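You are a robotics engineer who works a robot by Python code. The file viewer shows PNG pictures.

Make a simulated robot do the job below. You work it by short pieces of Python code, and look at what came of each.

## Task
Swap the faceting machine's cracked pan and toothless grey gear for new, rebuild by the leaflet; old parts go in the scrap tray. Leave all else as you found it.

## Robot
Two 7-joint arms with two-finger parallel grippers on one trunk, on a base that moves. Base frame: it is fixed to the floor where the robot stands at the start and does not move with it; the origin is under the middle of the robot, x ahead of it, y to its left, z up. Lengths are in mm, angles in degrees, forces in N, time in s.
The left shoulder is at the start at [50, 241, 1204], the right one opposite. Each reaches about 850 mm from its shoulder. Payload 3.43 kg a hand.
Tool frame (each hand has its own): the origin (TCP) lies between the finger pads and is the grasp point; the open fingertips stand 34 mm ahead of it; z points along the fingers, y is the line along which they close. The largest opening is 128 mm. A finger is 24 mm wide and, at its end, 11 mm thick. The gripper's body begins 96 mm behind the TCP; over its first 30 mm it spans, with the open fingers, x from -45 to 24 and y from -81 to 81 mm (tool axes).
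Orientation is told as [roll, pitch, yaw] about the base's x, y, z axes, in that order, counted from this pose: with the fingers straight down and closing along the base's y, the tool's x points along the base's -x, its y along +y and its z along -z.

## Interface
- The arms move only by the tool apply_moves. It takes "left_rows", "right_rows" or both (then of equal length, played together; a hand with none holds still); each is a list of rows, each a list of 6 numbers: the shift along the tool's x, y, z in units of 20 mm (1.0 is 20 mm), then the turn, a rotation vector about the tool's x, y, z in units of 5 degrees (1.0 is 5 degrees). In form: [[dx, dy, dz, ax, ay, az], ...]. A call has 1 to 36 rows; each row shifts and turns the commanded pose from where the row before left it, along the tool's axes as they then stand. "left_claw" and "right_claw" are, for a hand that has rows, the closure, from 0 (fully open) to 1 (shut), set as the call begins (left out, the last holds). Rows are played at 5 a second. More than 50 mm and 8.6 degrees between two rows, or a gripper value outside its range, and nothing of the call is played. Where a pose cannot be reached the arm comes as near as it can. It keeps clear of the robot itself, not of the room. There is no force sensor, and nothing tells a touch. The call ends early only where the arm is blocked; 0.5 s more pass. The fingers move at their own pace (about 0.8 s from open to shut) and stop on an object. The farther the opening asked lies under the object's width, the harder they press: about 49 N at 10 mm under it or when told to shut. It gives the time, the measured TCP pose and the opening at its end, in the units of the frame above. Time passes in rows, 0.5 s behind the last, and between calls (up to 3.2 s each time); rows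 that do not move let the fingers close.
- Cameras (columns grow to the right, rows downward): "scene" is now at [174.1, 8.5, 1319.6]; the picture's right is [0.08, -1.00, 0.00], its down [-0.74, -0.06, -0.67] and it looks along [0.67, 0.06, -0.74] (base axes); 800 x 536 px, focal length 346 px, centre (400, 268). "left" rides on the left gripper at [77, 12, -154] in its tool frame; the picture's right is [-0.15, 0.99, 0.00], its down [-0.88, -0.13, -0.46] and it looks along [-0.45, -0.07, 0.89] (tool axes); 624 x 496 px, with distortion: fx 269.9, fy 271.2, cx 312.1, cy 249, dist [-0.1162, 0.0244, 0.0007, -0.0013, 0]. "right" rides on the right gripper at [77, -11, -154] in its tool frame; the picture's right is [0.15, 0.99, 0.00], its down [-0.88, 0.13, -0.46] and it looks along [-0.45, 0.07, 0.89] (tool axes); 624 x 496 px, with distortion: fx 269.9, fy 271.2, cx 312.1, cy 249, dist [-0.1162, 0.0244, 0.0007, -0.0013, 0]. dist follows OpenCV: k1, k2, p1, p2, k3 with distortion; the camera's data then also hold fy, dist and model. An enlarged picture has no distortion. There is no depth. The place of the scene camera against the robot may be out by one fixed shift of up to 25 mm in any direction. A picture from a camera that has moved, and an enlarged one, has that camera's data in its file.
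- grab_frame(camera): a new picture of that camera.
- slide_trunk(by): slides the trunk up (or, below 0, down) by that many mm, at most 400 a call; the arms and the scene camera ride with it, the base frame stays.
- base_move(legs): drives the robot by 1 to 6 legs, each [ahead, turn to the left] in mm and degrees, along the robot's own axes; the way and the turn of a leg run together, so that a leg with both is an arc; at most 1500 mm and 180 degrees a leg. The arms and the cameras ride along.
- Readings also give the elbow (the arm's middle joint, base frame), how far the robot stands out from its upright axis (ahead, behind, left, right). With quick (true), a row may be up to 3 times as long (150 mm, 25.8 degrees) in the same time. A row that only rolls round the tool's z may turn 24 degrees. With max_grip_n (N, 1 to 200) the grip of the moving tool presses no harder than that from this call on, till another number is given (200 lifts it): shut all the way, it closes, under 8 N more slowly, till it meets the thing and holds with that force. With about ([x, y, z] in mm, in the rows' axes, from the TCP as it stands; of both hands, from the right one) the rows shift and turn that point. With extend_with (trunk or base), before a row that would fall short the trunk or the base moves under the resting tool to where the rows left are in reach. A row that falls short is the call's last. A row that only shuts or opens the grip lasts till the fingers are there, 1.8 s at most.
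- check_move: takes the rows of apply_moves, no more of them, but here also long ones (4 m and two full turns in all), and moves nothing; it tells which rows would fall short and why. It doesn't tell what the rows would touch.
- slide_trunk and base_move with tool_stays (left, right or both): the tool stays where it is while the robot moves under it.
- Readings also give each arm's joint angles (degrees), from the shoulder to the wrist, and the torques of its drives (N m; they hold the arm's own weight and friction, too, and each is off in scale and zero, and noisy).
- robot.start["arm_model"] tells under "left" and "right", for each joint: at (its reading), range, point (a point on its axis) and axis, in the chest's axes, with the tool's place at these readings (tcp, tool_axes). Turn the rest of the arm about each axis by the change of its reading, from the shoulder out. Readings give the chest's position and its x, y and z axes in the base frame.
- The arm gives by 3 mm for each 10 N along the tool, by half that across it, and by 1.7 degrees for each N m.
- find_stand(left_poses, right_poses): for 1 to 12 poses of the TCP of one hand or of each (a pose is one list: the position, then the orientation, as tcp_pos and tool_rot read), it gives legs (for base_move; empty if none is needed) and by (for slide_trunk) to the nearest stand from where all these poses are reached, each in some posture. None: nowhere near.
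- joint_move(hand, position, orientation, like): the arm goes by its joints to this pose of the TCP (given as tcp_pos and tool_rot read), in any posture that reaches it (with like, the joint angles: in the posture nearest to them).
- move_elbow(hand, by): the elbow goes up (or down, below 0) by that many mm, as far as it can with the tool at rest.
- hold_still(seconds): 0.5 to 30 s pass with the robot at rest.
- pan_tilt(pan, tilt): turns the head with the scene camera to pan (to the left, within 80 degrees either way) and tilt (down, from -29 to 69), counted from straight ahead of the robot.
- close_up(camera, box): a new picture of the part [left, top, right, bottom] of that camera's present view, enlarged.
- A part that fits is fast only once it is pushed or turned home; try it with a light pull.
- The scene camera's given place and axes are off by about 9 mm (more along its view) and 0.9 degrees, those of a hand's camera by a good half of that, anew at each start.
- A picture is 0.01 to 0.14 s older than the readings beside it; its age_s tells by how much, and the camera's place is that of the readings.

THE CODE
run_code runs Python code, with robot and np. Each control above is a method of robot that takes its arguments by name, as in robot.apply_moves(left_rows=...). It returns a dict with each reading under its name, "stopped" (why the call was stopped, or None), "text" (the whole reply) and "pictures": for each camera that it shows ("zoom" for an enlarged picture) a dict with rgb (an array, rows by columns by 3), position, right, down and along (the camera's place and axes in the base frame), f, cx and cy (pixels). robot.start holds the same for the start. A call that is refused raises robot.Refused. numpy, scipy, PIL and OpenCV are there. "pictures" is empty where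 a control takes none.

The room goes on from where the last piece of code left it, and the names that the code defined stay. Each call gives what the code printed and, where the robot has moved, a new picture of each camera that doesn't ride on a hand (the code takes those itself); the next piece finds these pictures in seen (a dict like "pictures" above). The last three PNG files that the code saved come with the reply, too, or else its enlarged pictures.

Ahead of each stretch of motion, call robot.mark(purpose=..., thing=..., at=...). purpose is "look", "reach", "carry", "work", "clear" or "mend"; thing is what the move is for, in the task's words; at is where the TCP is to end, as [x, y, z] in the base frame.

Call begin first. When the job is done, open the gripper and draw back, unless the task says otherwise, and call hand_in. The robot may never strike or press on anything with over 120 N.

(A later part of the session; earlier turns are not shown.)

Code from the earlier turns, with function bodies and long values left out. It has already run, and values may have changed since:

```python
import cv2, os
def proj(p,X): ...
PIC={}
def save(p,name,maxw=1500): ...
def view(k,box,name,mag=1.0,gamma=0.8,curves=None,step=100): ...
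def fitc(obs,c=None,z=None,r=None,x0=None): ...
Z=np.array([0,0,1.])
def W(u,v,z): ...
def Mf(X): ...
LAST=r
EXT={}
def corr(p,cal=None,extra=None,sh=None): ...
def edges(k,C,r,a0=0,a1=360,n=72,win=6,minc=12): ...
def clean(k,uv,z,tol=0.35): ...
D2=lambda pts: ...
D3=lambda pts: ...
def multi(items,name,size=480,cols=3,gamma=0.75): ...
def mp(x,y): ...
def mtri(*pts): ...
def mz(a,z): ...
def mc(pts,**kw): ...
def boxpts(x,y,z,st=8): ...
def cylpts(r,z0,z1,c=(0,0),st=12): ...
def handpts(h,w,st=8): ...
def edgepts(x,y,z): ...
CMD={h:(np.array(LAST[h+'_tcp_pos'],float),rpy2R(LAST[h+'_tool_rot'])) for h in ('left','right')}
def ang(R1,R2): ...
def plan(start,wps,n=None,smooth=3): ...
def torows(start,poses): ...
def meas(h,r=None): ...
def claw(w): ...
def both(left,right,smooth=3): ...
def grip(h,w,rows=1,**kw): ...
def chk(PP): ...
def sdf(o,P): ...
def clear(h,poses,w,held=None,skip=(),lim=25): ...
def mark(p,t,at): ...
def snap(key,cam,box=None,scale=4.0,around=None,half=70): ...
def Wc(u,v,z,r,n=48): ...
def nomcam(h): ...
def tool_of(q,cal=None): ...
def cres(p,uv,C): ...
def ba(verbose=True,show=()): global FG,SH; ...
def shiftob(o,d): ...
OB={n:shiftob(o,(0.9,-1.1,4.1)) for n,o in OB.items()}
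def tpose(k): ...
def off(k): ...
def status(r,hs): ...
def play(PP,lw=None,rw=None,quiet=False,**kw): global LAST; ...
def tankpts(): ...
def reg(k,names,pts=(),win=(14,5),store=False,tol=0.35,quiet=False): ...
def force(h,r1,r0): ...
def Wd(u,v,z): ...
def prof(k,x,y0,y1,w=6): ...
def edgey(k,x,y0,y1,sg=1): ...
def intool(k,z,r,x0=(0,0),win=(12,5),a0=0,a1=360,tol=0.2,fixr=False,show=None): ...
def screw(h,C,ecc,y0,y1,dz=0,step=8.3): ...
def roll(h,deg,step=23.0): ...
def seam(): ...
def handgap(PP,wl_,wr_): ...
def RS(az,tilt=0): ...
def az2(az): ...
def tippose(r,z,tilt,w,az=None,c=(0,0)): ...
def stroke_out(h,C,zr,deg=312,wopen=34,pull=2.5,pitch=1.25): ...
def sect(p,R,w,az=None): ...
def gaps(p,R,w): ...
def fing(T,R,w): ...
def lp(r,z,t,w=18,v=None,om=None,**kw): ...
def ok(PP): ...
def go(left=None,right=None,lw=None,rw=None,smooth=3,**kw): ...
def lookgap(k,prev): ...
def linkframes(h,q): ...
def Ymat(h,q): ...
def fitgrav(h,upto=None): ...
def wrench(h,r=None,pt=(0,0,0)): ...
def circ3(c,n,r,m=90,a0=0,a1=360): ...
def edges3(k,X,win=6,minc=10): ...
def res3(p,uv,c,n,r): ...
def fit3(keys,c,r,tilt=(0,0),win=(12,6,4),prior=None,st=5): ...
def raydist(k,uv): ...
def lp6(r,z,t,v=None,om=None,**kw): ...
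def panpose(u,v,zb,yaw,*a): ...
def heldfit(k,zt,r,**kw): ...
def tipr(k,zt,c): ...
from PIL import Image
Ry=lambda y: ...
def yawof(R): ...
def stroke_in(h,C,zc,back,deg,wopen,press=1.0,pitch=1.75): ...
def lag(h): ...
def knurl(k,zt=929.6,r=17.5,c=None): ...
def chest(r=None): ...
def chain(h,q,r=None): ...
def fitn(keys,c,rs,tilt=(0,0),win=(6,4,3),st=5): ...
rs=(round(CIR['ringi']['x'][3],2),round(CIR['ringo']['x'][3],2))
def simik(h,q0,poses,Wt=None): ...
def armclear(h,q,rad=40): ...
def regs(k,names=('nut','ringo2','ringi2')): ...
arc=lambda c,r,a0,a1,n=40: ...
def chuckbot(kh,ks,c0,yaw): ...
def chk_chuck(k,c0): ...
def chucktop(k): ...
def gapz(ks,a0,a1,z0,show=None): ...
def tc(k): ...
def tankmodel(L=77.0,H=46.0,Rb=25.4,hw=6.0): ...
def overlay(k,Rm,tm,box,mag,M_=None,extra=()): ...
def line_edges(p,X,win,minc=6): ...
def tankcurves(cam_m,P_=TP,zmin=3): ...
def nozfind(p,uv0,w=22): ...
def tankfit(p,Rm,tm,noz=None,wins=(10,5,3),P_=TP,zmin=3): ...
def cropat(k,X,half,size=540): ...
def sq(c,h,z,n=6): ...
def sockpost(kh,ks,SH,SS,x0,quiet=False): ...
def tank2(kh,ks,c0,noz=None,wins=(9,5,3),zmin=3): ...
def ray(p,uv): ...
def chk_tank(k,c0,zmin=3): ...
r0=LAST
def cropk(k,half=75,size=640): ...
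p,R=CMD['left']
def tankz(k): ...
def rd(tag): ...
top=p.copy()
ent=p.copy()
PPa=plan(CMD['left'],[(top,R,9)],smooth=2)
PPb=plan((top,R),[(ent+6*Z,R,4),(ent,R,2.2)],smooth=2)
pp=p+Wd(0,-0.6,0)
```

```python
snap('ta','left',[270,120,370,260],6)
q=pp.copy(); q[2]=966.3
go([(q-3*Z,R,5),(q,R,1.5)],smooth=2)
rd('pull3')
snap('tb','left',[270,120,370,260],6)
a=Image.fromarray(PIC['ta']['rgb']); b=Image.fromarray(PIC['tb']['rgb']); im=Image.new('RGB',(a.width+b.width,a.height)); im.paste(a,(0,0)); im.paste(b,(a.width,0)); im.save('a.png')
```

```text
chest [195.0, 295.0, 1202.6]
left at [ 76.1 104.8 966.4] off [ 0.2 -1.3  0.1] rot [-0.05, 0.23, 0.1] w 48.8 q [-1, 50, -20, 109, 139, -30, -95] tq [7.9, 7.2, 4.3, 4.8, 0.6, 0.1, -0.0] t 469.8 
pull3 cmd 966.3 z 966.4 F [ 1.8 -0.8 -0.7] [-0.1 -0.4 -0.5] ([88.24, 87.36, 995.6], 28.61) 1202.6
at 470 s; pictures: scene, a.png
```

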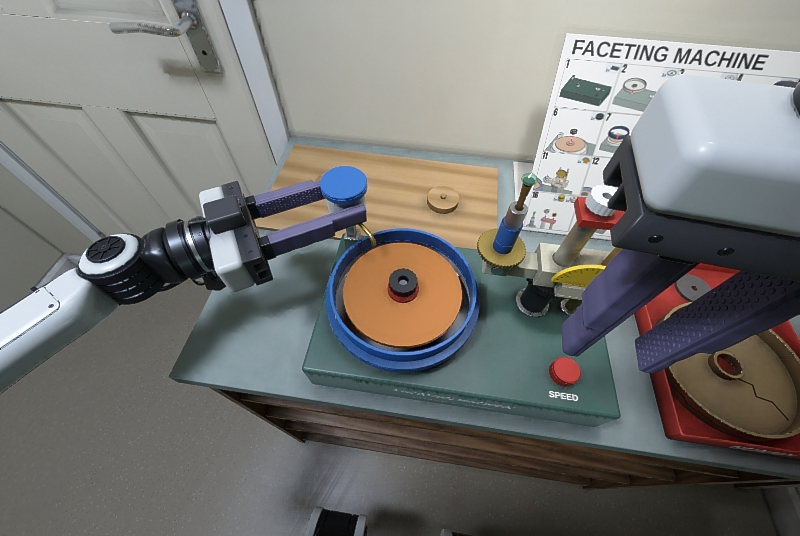

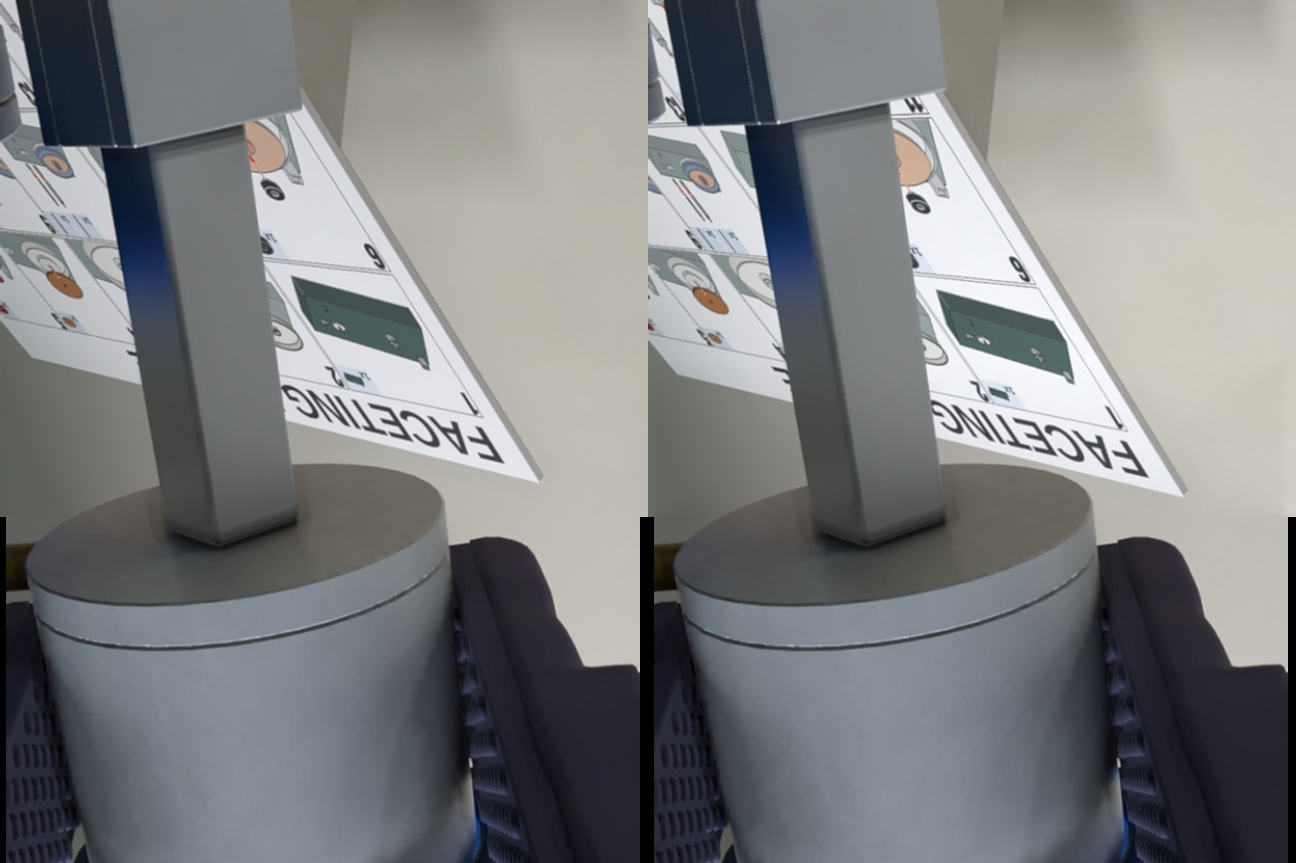

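```python
dn=q+Wd(0,-0.3,0); dn[2]=962.0
mark('work','drip tank',dn)
go([(dn,R,2.2)],smooth=2); rd('down')
back=dn+1.5*Z-R@[0,0,62]; endL=W(5,215,1010)
wl=[(back,R,16),(endL,R,24)]
mark('clear','drip tank',endL)
play({'left':[(dn+1.5*Z,R)]},lw=72,quiet=True)
PP=both(wl,None); ok(PP); clear('left',PP['left'],72,skip=('tank',))
play(PP)
snap('f1','scene',[300,150,560,390],5); EXT['f1']=EXT['t8w'].copy(); reg('f1',['nut','ringo2','ringi2'],win=(6,3),tol=0.5)
c,rr,er=fitc([('f1',clean('f1',edges('f1',W(86,86,995.6),28.4,win=7),995.6,0.3))],z=995.6); print('lid',Mf(c),rr,er)
save(PIC['f1'],'a.png')
```

```text
left at [ 76.1 103.6 965.3] off [ 0.2 -2.3  3.3] rot [-0.05, 0.11, 0.1] w 48.8 q [-1, 49, -20, 108, 139, -30, -95] tq [6.1, 6.5, 2.8, 3.0, 0.1, -0.0, -0.1] t 470.5 
down cmd 962.0 z 965.3 F [-1.   2.2  4.5] [-0.5  1.   3.9] ([86.09, 86.7, 995.6], 28.46) 1202.8
chest [195.0, 295.0, 1202.6]
left clearance []
left at [   4.7  213.6 1009.8] off [-0.3 -1.4 -0.2] rot [-0.03, 0.1, 0.1] w 71.6 q [-30, 49, 19, 114, 141, -49, -89] tq [4.7, 7.5, 4.3, 3.6, 0.9, -0.1, -0.1] t 473.5 
f1 ext [-0.53, 0.09, -0.32, 0.03, -0.04, 0.0] {'nut': (67, 1.0), 'ringo2': (72, 0.6), 'ringi2': (71, 0.97)}
lid [ 86.3  86.3 995.6] 28.47 0.08
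at 474 s; pictures: scene, a.png
```

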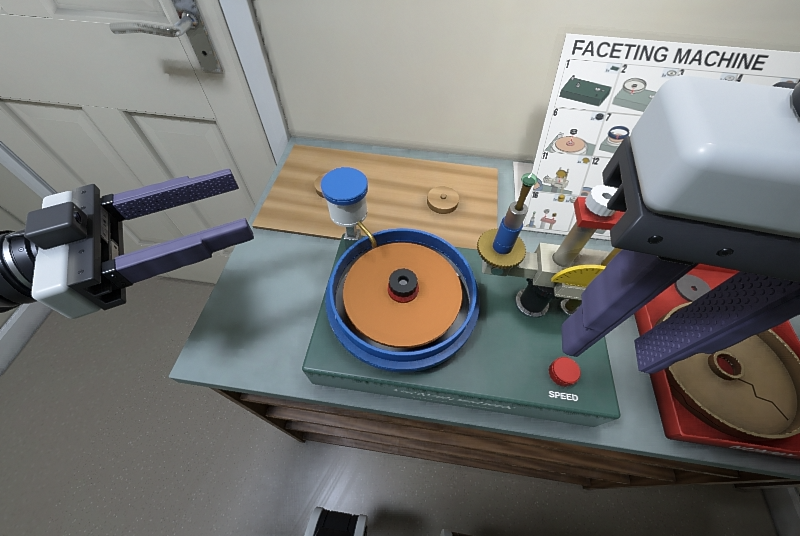

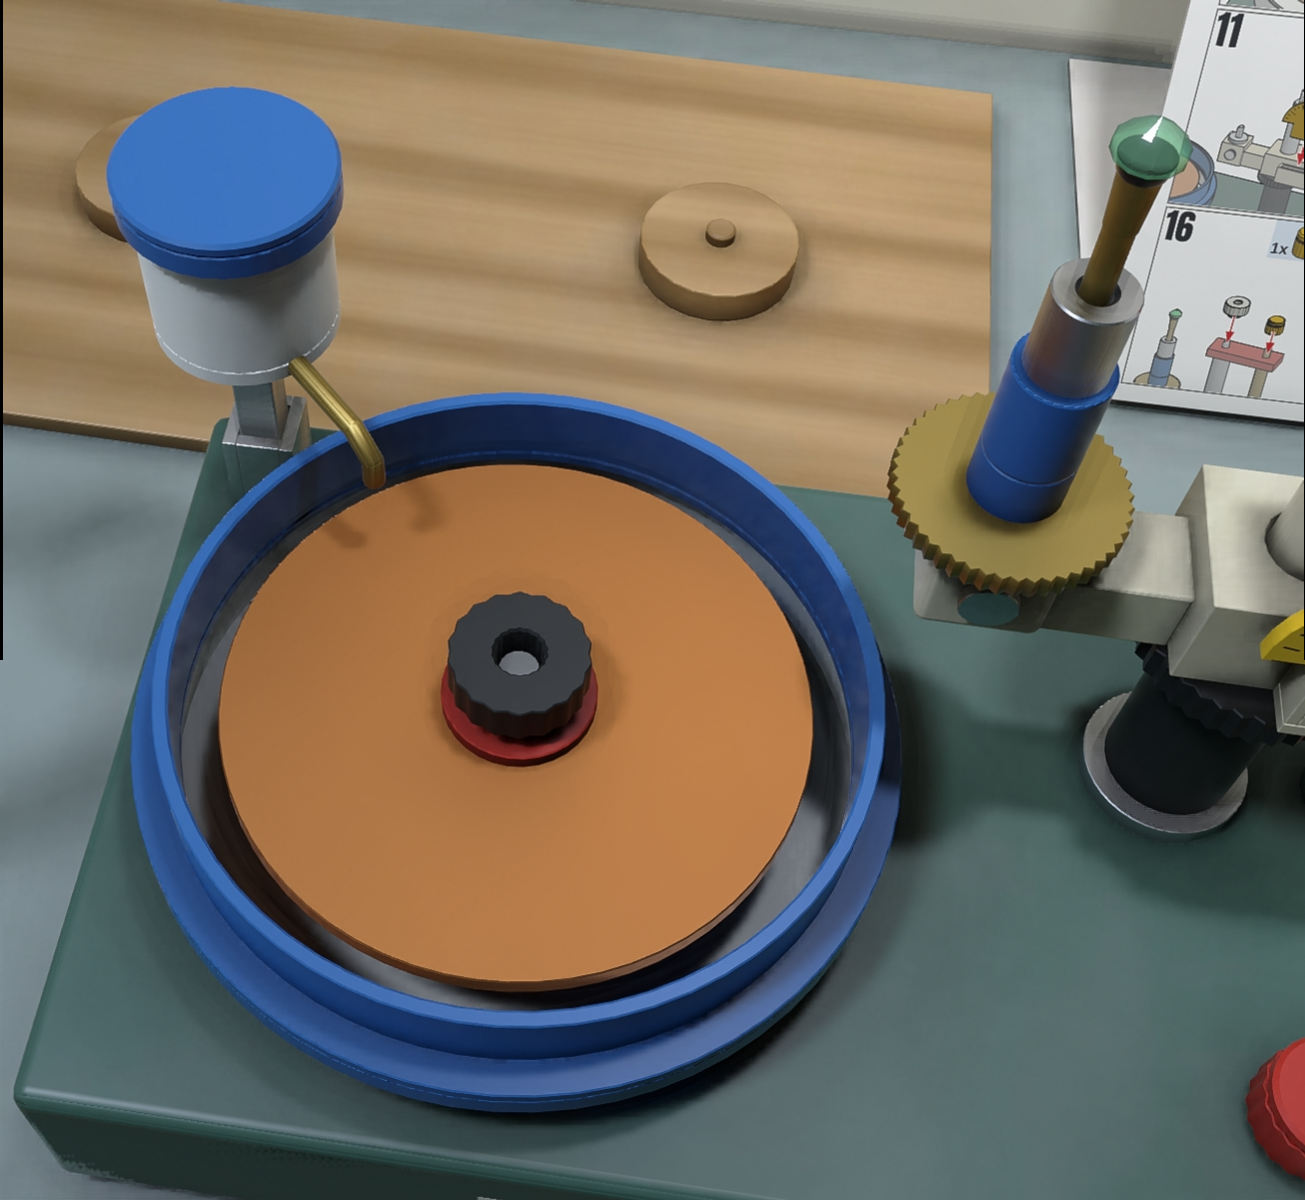

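```python
def rewarp(k,ref,z):
    """picture k as ref's camera would see it, for things near height z"""
    a=corr(PIC[ref]); b=corr(PIC[k]); H_,W_=PIC[ref]['rgb'].shape[:2]; xx,yy=np.meshgrid(np.arange(W_),np.arange(H_))
    d=a['along']+((xx-a['cx'])/a['f'])[...,None]*a['right']+((yy-a['cy'])/a['f'])[...,None]*a['down']
    X=a['position']+d*((z-a['position'][2])/d[...,2])[...,None]; uv=proj(b,X.reshape(-1,3)).reshape(H_,W_,2).astype(np.float32)
    return cv2.remap(PIC[k]['rgb'],uv[...,0],uv[...,1],cv2.INTER_LINEAR)
print(corr(PIC['s1'])['position'],corr(PIC['f1'])['position'])
old=rewarp('s1','f1',960); new=PIC['f1']['rgb']
Image.fromarray(np.concatenate([old,new],1)).resize((1740,800),Image.LANCZOS).save('a.png')
go_=cv2.cvtColor(old,cv2.COLOR_RGB2GRAY); gn=cv2.cvtColor(new,cv2.COLOR_RGB2GRAY)
Image.fromarray(np.stack([go_,gn,gn],2)).save('b.png')
for k in ('s1','f1'):
    c,rr,er=fitc([(k,clean(k,edges(k,W(25.4,-106.2,1045.9),8.85,win=7),1045.9,0.25))],z=1045.9); print(k,'chuck top',Mf(c),rr,er)
    fitn([k],W(0,0,920.4),rs,(0,0),win=(6,4))
```

```text
[ 370.7  299.7 1290.4] [ 370.4  299.5 1290.3]
s1 chuck top [  25.3 -106.2 1045.9] 9.0 0.06
centre [ -0.1   0.  920.2] tilt [-0.01, -0.01] {('s1', np.float64(86.87)): (90, 0.27), ('s1', np.float64(90.73)): (90, 0.49)}
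f1 chuck top [  26.7 -106.3 1045.9] 9.01 0.08
centre [ -0.6  -0.2 920.3] tilt [-0.03, -0.04] {('f1', np.float64(86.87)): (89, 0.51), ('f1', np.float64(90.73)): (90, 0.48)}
at 474 s; pictures: a.png, b.png
```

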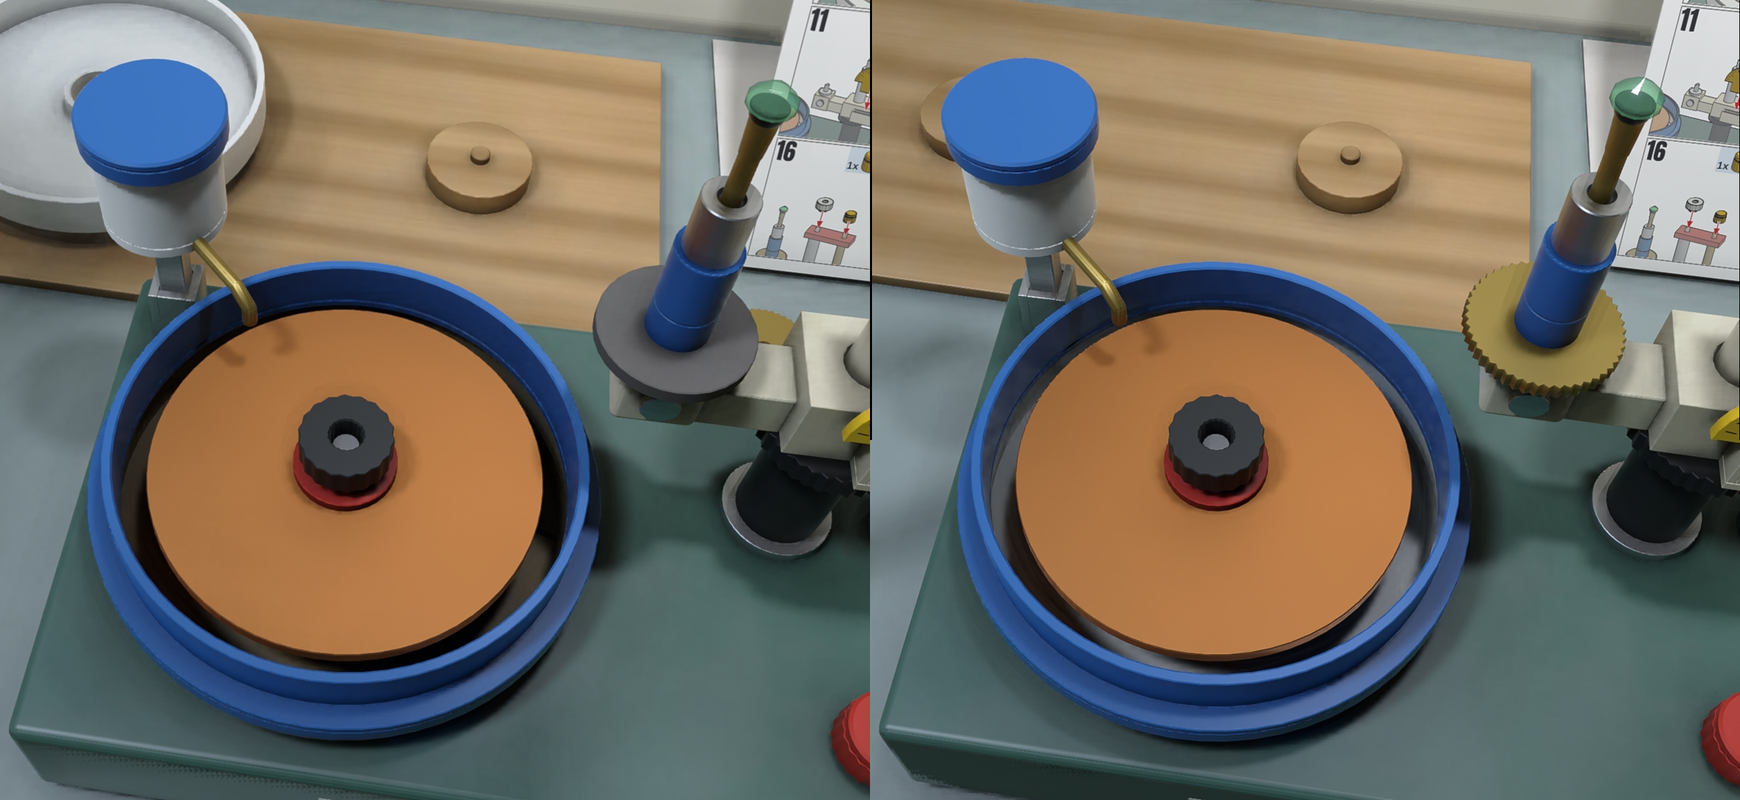

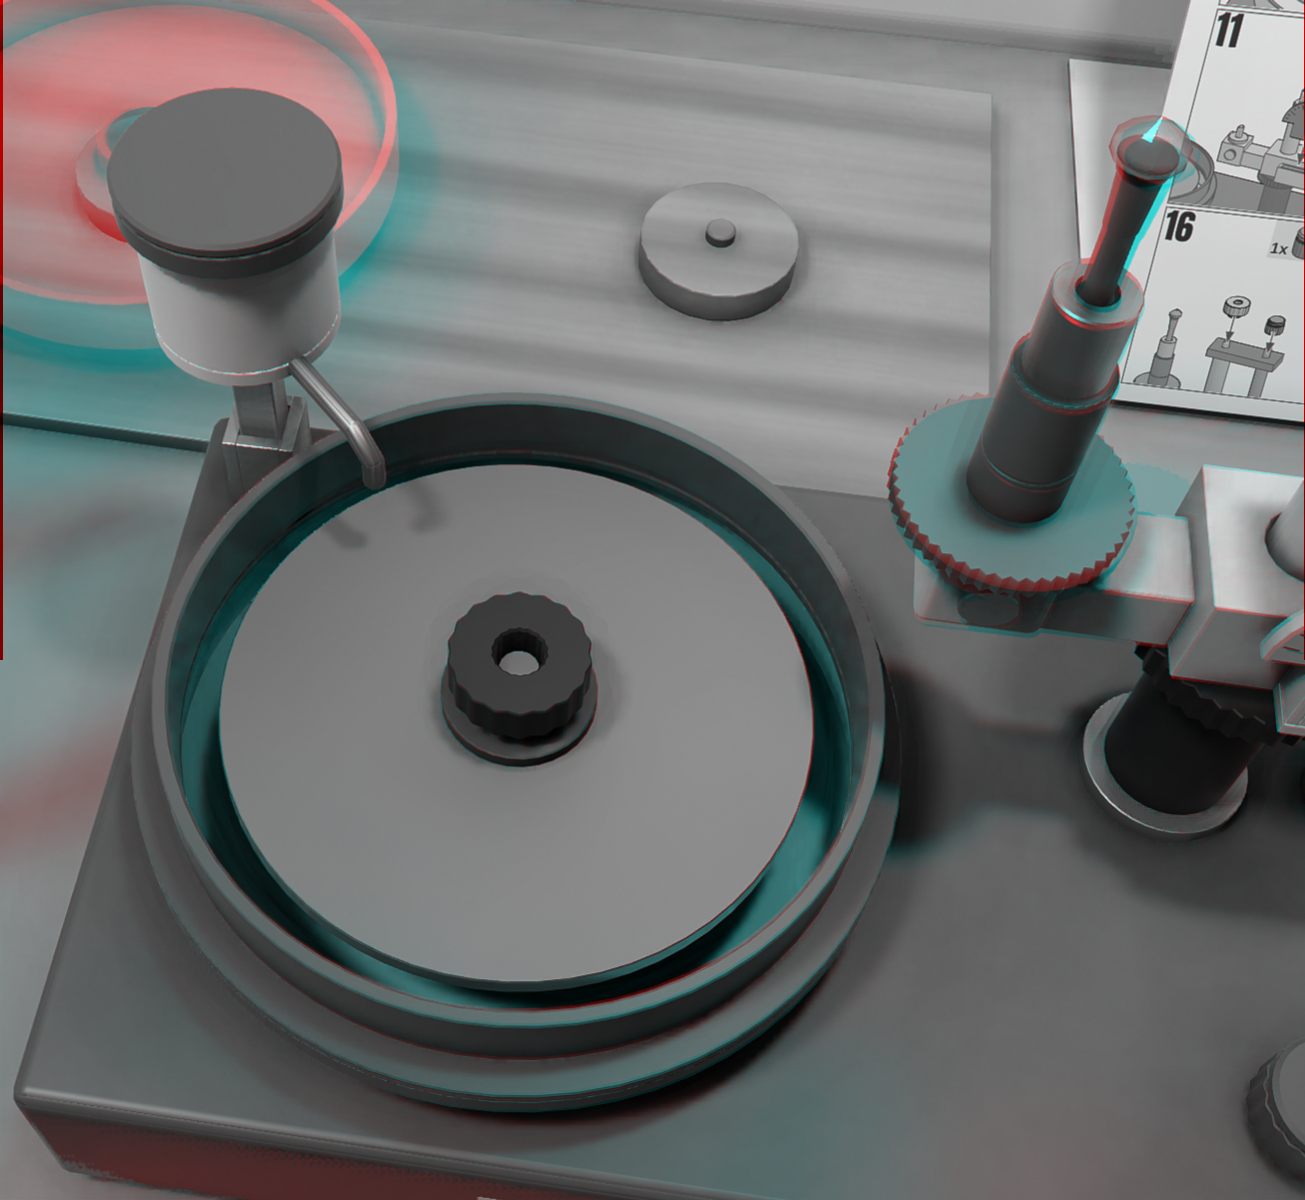

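```python
OB['tank']=('c',(86,86),29,(897,996))
Rq=Ry(-45); gq=W(-0.6-62.8+0.5,-0.2-62.8+0.8,946.0)
wr=[(gq+Wd(-4,-8,55),Ry(-41),28,7),(gq+18*Z,Rq,18),(gq,Rq,7)]
PP=both(None,wr); ok(PP); clear('right',PP['right'],18,skip=('ring',)); print(min(handgap(PP,72,18)))
qs=simik('right',LAST['right_joint angles'],PP['right']); print(qs[-1].round(),min(armclear('right',q)[0] for q in qs))
mark('reach','splash ring',gq)
PPa={'right':plan(CMD['right'],wr[:2])}
play(PPa,rw=16)
snap('rq','right',around=W(-30,-30,915),half=130); reg('rq',['nut','ringo2','ringi2','lap2'],win=(10,4),tol=0.5); off('rq')
T,R_=tpose('rq'); print('tcp radius',np.linalg.norm((T-W(-0.6,-0.2,0))[:2])); save(PIC['rq'],'a.png',1000)
```

```text
right clearance [(5.2, 'fing', 'lap', 11), (18.0, 'fing', 'pan', 11), (23.3, 'fing', 'platen', 11)]
144
[ 106.   14. -109.  115.   98.  -70.  142.] (86.6, 'chuck')
right at [-62.6 -63.1 962. ] off [ 0.3 -0.9 -2. ] rot [-0.21, 0.07, 0.4] w 16.6 q [107, 14, -107, 114, 100, -72, 141] tq [11.1, 1.8, 6.1, -1.1, -0.0, 0.0, 0.1] t 476.0 
rq ext [-0.65, 1.05, 0.47, -0.04, -0.09, 0.01] {'nut': (66, 1.34), 'ringo2': (63, 1.21), 'ringi2': (62, 1.16), 'lap2': (63, 0.82)}
rq tool [-62.9 -63.2 962.8] minus cmd [-0.  -1.  -1.2] rot [-0.32, -0.14, 0.29]
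tcp radius 88.64153151629799
at 476 s; pictures: scene, a.png
```

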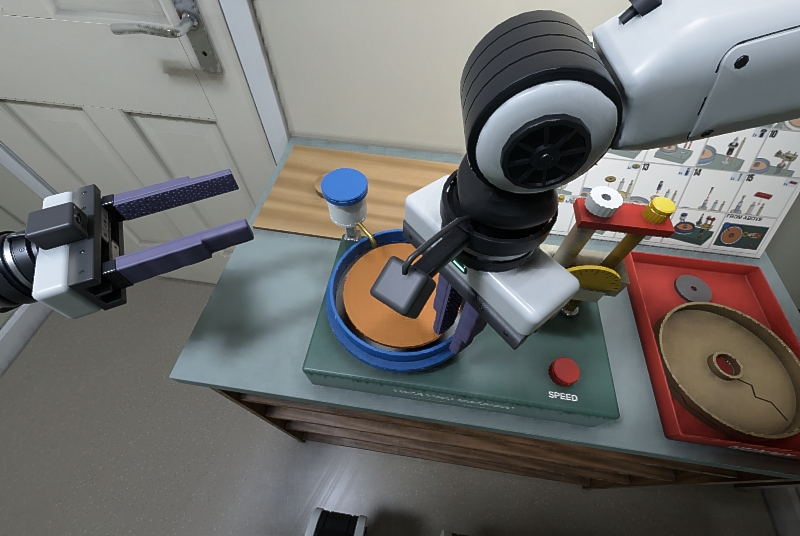

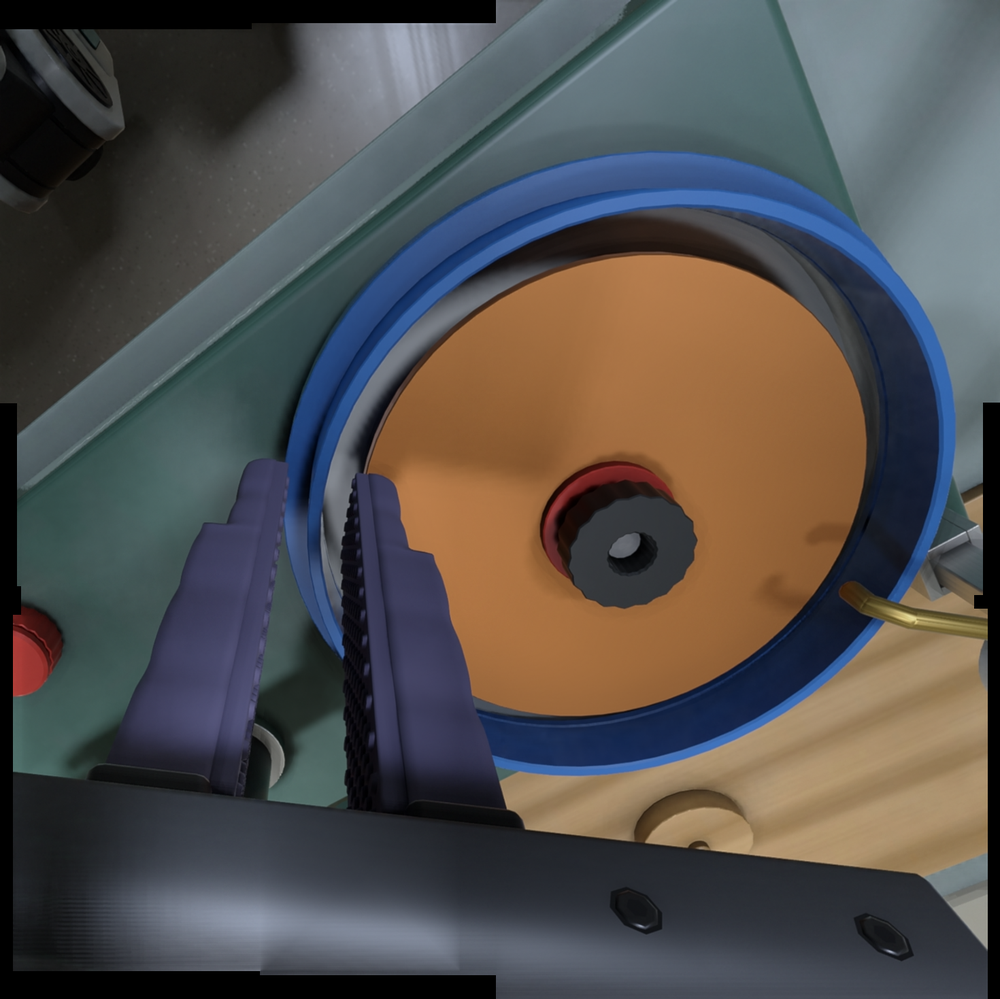

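```python
go(right=[(gq,Rq,7)],smooth=2,quiet=True)
grip('right',0); r0=LAST
def ringz(k):
    snap(k,'right',around=W(-30,-30,915),half=130); reg(k,['nut','lap2'],win=(10,4),tol=0.5,quiet=True); T,R_=tpose(k); print(k,'tool',Mf(T))
ringz('rq1')
mark('work','splash ring',gq)
go(right=[(gq-8*Z,Rq,2.8)],smooth=2); print(force('right',LAST,r0)); ringz('rq2')
go(right=[(gq+0*Z,Rq,4),(gq+2.2*Z,Rq,1.2)],smooth=2); print(force('right',LAST,r0)); ringz('rq3')
snap('rq3s','scene',[320,200,555,385],4); EXT['rq3s']=EXT['t8w'].copy(); fitn(['rq3s'],W(-0.6,-0.2,921),rs,(0,0),win=(6,4))
def ringcrop(k):
    q=tc(k); PIC['_t']=q; uv=proj(q,np.array([25,60,30.]))[0]; return view('_t',[uv[0]-380,uv[1]-300,uv[0]+260,uv[1]+300],None,1.0,0.8)
a=np.array(ringcrop('rq1').convert('L')); b=np.array(ringcrop('rq3').convert('L')); Image.fromarray(np.stack([a,b,b],2)).resize((1100,1031)).save('a.png')
```

```text
right at [-61.2 -62.7 944. ] off [ 1.7 -0.5 -2. ] rot [-0.14, 0.0, -0.1] w 3.6 q [105, 14, -109, 114, 98, -71, 142] tq [11.0, 0.8, 6.3, -1.2, 0.0, -0.0, 0.2] t 477.9 
rq1 tool [-62.8 -63.4 944.3]
chest [193.8, 294.6, 1207.0]
right at [-61.3 -62.6 944. ] off [ 1.6 -0.4  6. ] rot [-0.14, 0.0, -0.1] w 3.6 q [105, 14, -109, 114, 98, -71, 142] tq [5.7, 0.1, 1.9, -1.2, -0.5, 0.8, 0.1] t 478.9 
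[-1.9 -2.8 19.5]
rq2 tool [-62.8 -63.3 944.3]
chest [194.6, 293.6, 1205.8]
right at [-62.5 -62.3 946.3] off [ 0.4 -0.1 -1.9] rot [-0.28, 0.14, -0.0] w 3.6 q [105, 14, -108, 114, 98, -71, 142] tq [11.4, 0.7, 6.6, -1.2, 0.0, 0.0, 0.1] t 480.0 
[ 0.2 -0.  -1.2]
rq3 tool [-62.9 -63.3 945.9]
centre [ -1.1  -1.2 922.7] tilt [0.7, 0.32] {('rq3s', np.float64(86.87)): (60, 0.45), ('rq3s', np.float64(90.73)): (64, 0.37)}
at 480 s; pictures: scene, a.png
```

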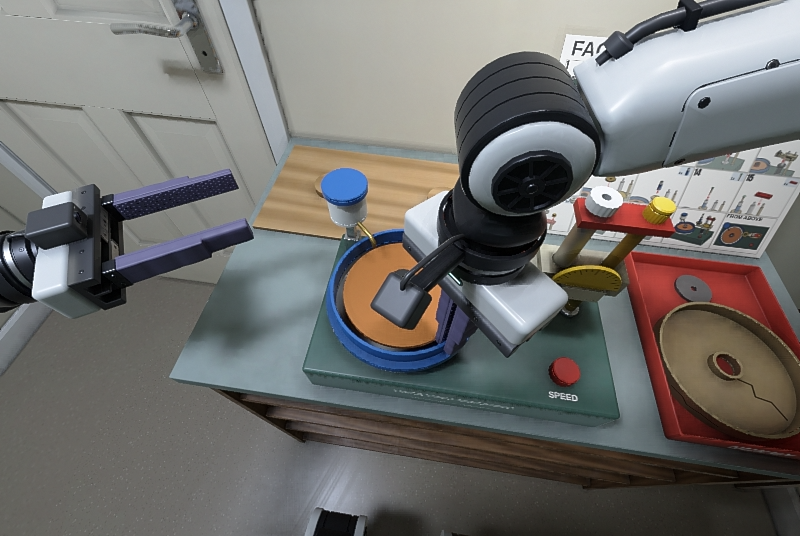

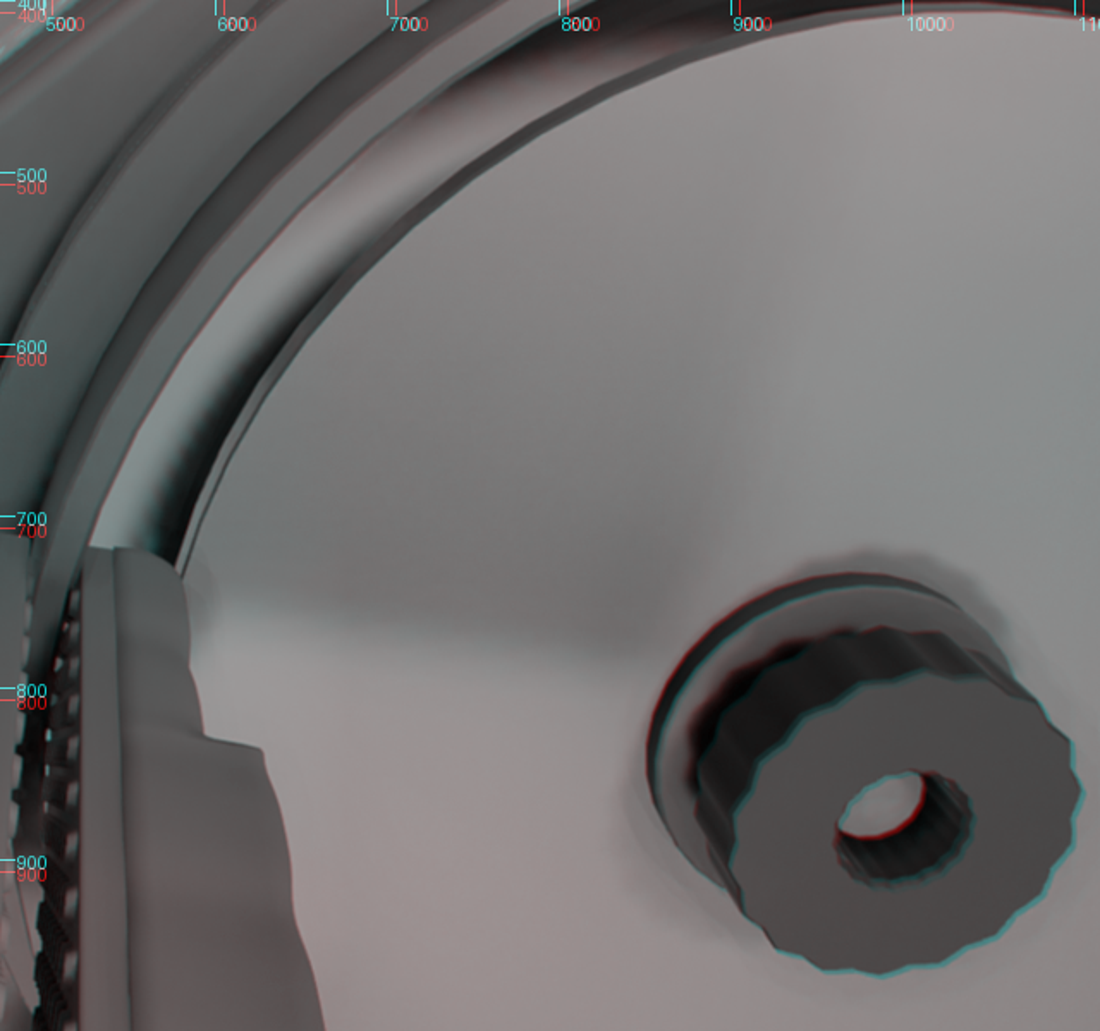

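```python
go(right=[(gq-2*Z,Rq,2.2)],smooth=2); print(force('right',LAST,r0))
endR=W(-125,-150,1075)
mark('clear','splash ring',endR)
play({'right':[(gq,Rq)]},rw=14,quiet=True)
wr=[(gq+35*Z,Rq,18),(endR,Ry(-25),28)]
PP=both(None,wr); ok(PP); clear('right',PP['right'][2:],72,skip=())
play({'right':PP['right']},rw=None)
snap('f2','scene',[300,150,560,390],5); EXT['f2']=EXT['t8w'].copy(); reg('f2',['nut','lap2'],win=(6,3),tol=0.5)
fitn(['f2'],W(0,0,920.4),rs,(0,0),win=(6,4))
c,rr,er=fitc([('f2',clean('f2',edges('f2',W(86,86,995.6),28.4,win=7),995.6,0.3))],z=995.6); print('lid',Mf(c),rr,er)
save(PIC['f2'],'a.png',1100)
```

```text
chest [194.3, 293.5, 1206.0]
right at [-62. -63. 945.] off [ 0.9 -0.8  1. ] rot [-0.07, -0.07, -0.1] w 3.6 q [105, 14, -108, 114, 97, -71, 142] tq [9.3, 0.0, 4.8, -1.6, -0.2, 0.1, 0.1] t 480.8 
[-1.  -1.6  7.1]
chest [194.6, 293.5, 1205.9]
right clearance [(22.8, 'fing', 'ring', 0)]
chest [193.8, 293.8, 1205.5]
right at [-123.1 -150.2 1074.3] off [ 1.9 -0.2 -0.7] rot [0.09, -0.04, -0.1] w 13.7 q [119, 34, -94, 133, 117, -84, 121] tq [8.9, -0.6, 5.2, -3.6, 0.1, -0.1, 0.1] t 484.0 
f2 ext [-0.66, -0.02, -0.21, 0.04, -0.04, -0.0] {'nut': (69, 1.02), 'lap2': (72, 0.47)}
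centre [ -0.1  -0.5 920.5] tilt [0.0, -0.03] {('f2', np.float64(86.87)): (90, 0.48), ('f2', np.float64(90.73)): (90, 0.52)}
lid [ 86.4  86.4 995.6] 28.49 0.08
at 484 s; pictures: scene, a.png
```

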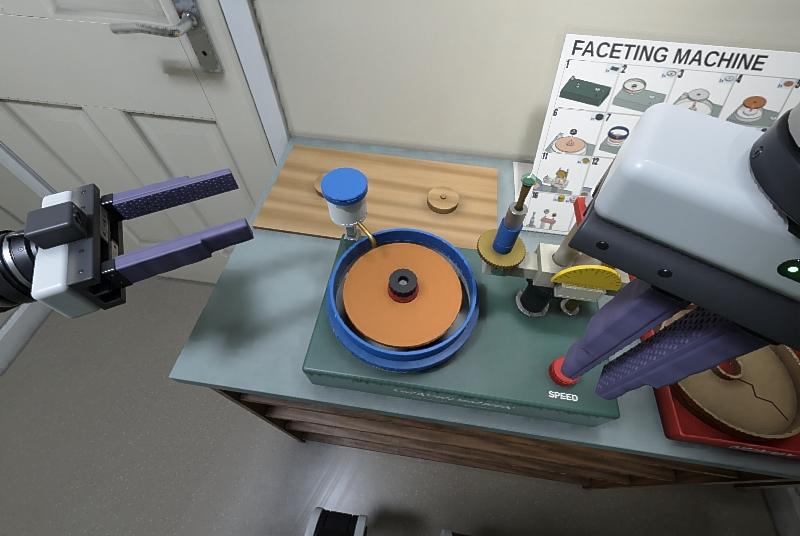

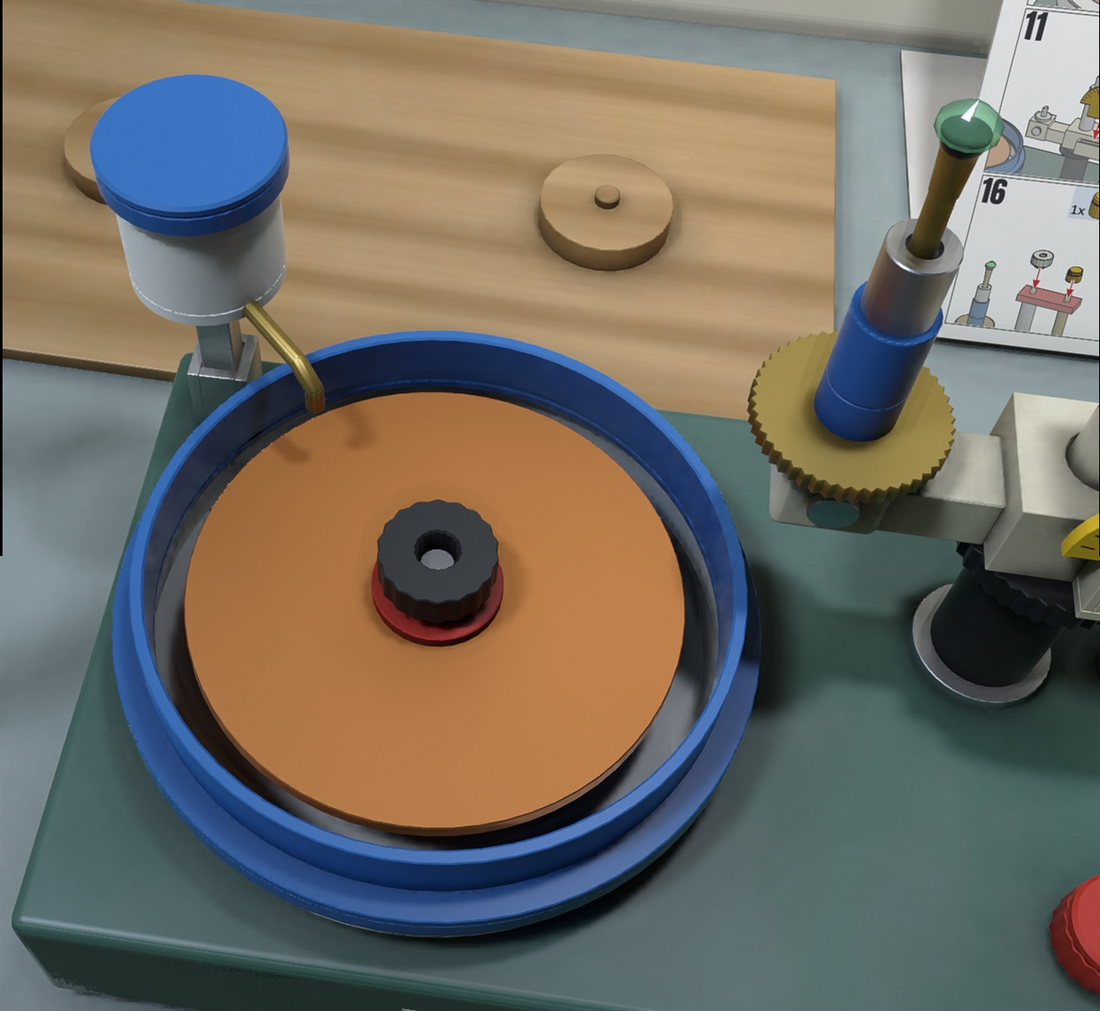

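```python
endR=W(-90,-400,1110); endL=W(-25,255,1030)
PP=both([(endL,CMD['left'][1],20)],[(W(-95,-260,1095),Ry(-18),32),(endR,Ry(-10),32)])
ok(PP); clear('right',PP['right'],128,lim=60); clear('left',PP['left'],128,lim=60)
qs=simik('right',LAST['right_joint angles'],PP['right']); print(qs[-1].round(),max(q[3] for q in qs).round(),armclear('right',qs[-1]))
mark('clear','faceting machine',endR)
play(PP,lw=128,rw=128)
snap('fin','scene',[230,20,800,470],3); save(PIC['fin'],'a.png',1700)
snap('leaf','scene',[510,25,800,265],6); save(PIC['leaf'],'b.png',1750)
```

```text
right clearance []
left clearance []
[ 121.   82.  -92.  127.  111. -110.   58.] 134.0 ((291.5, 'knobs'), array([-289.7, -596.5, 1237.1]))
left at [ -24.5  253.9 1031.1] off [ 0.5 -1.1  1.1] rot [-0.02, 0.08, 0.0] w 127.8 q [-36, 46, 33, 115, 141, -59, -86] tq [3.3, 7.4, 3.7, 3.8, 1.0, 0.2, -0.1] t 486.7 
right at [ -86.9 -400.5 1109.1] off [ 3.1 -0.5 -0.9] rot [0.07, 0.39, 0.2] w 127.9 q [117, 82, -88, 126, 111, -111, 58] tq [4.9, -3.9, 5.4, -2.2, 0.1, 0.0, 0.1] t 486.7
at 487 s; pictures: scene, a.png, b.png
```

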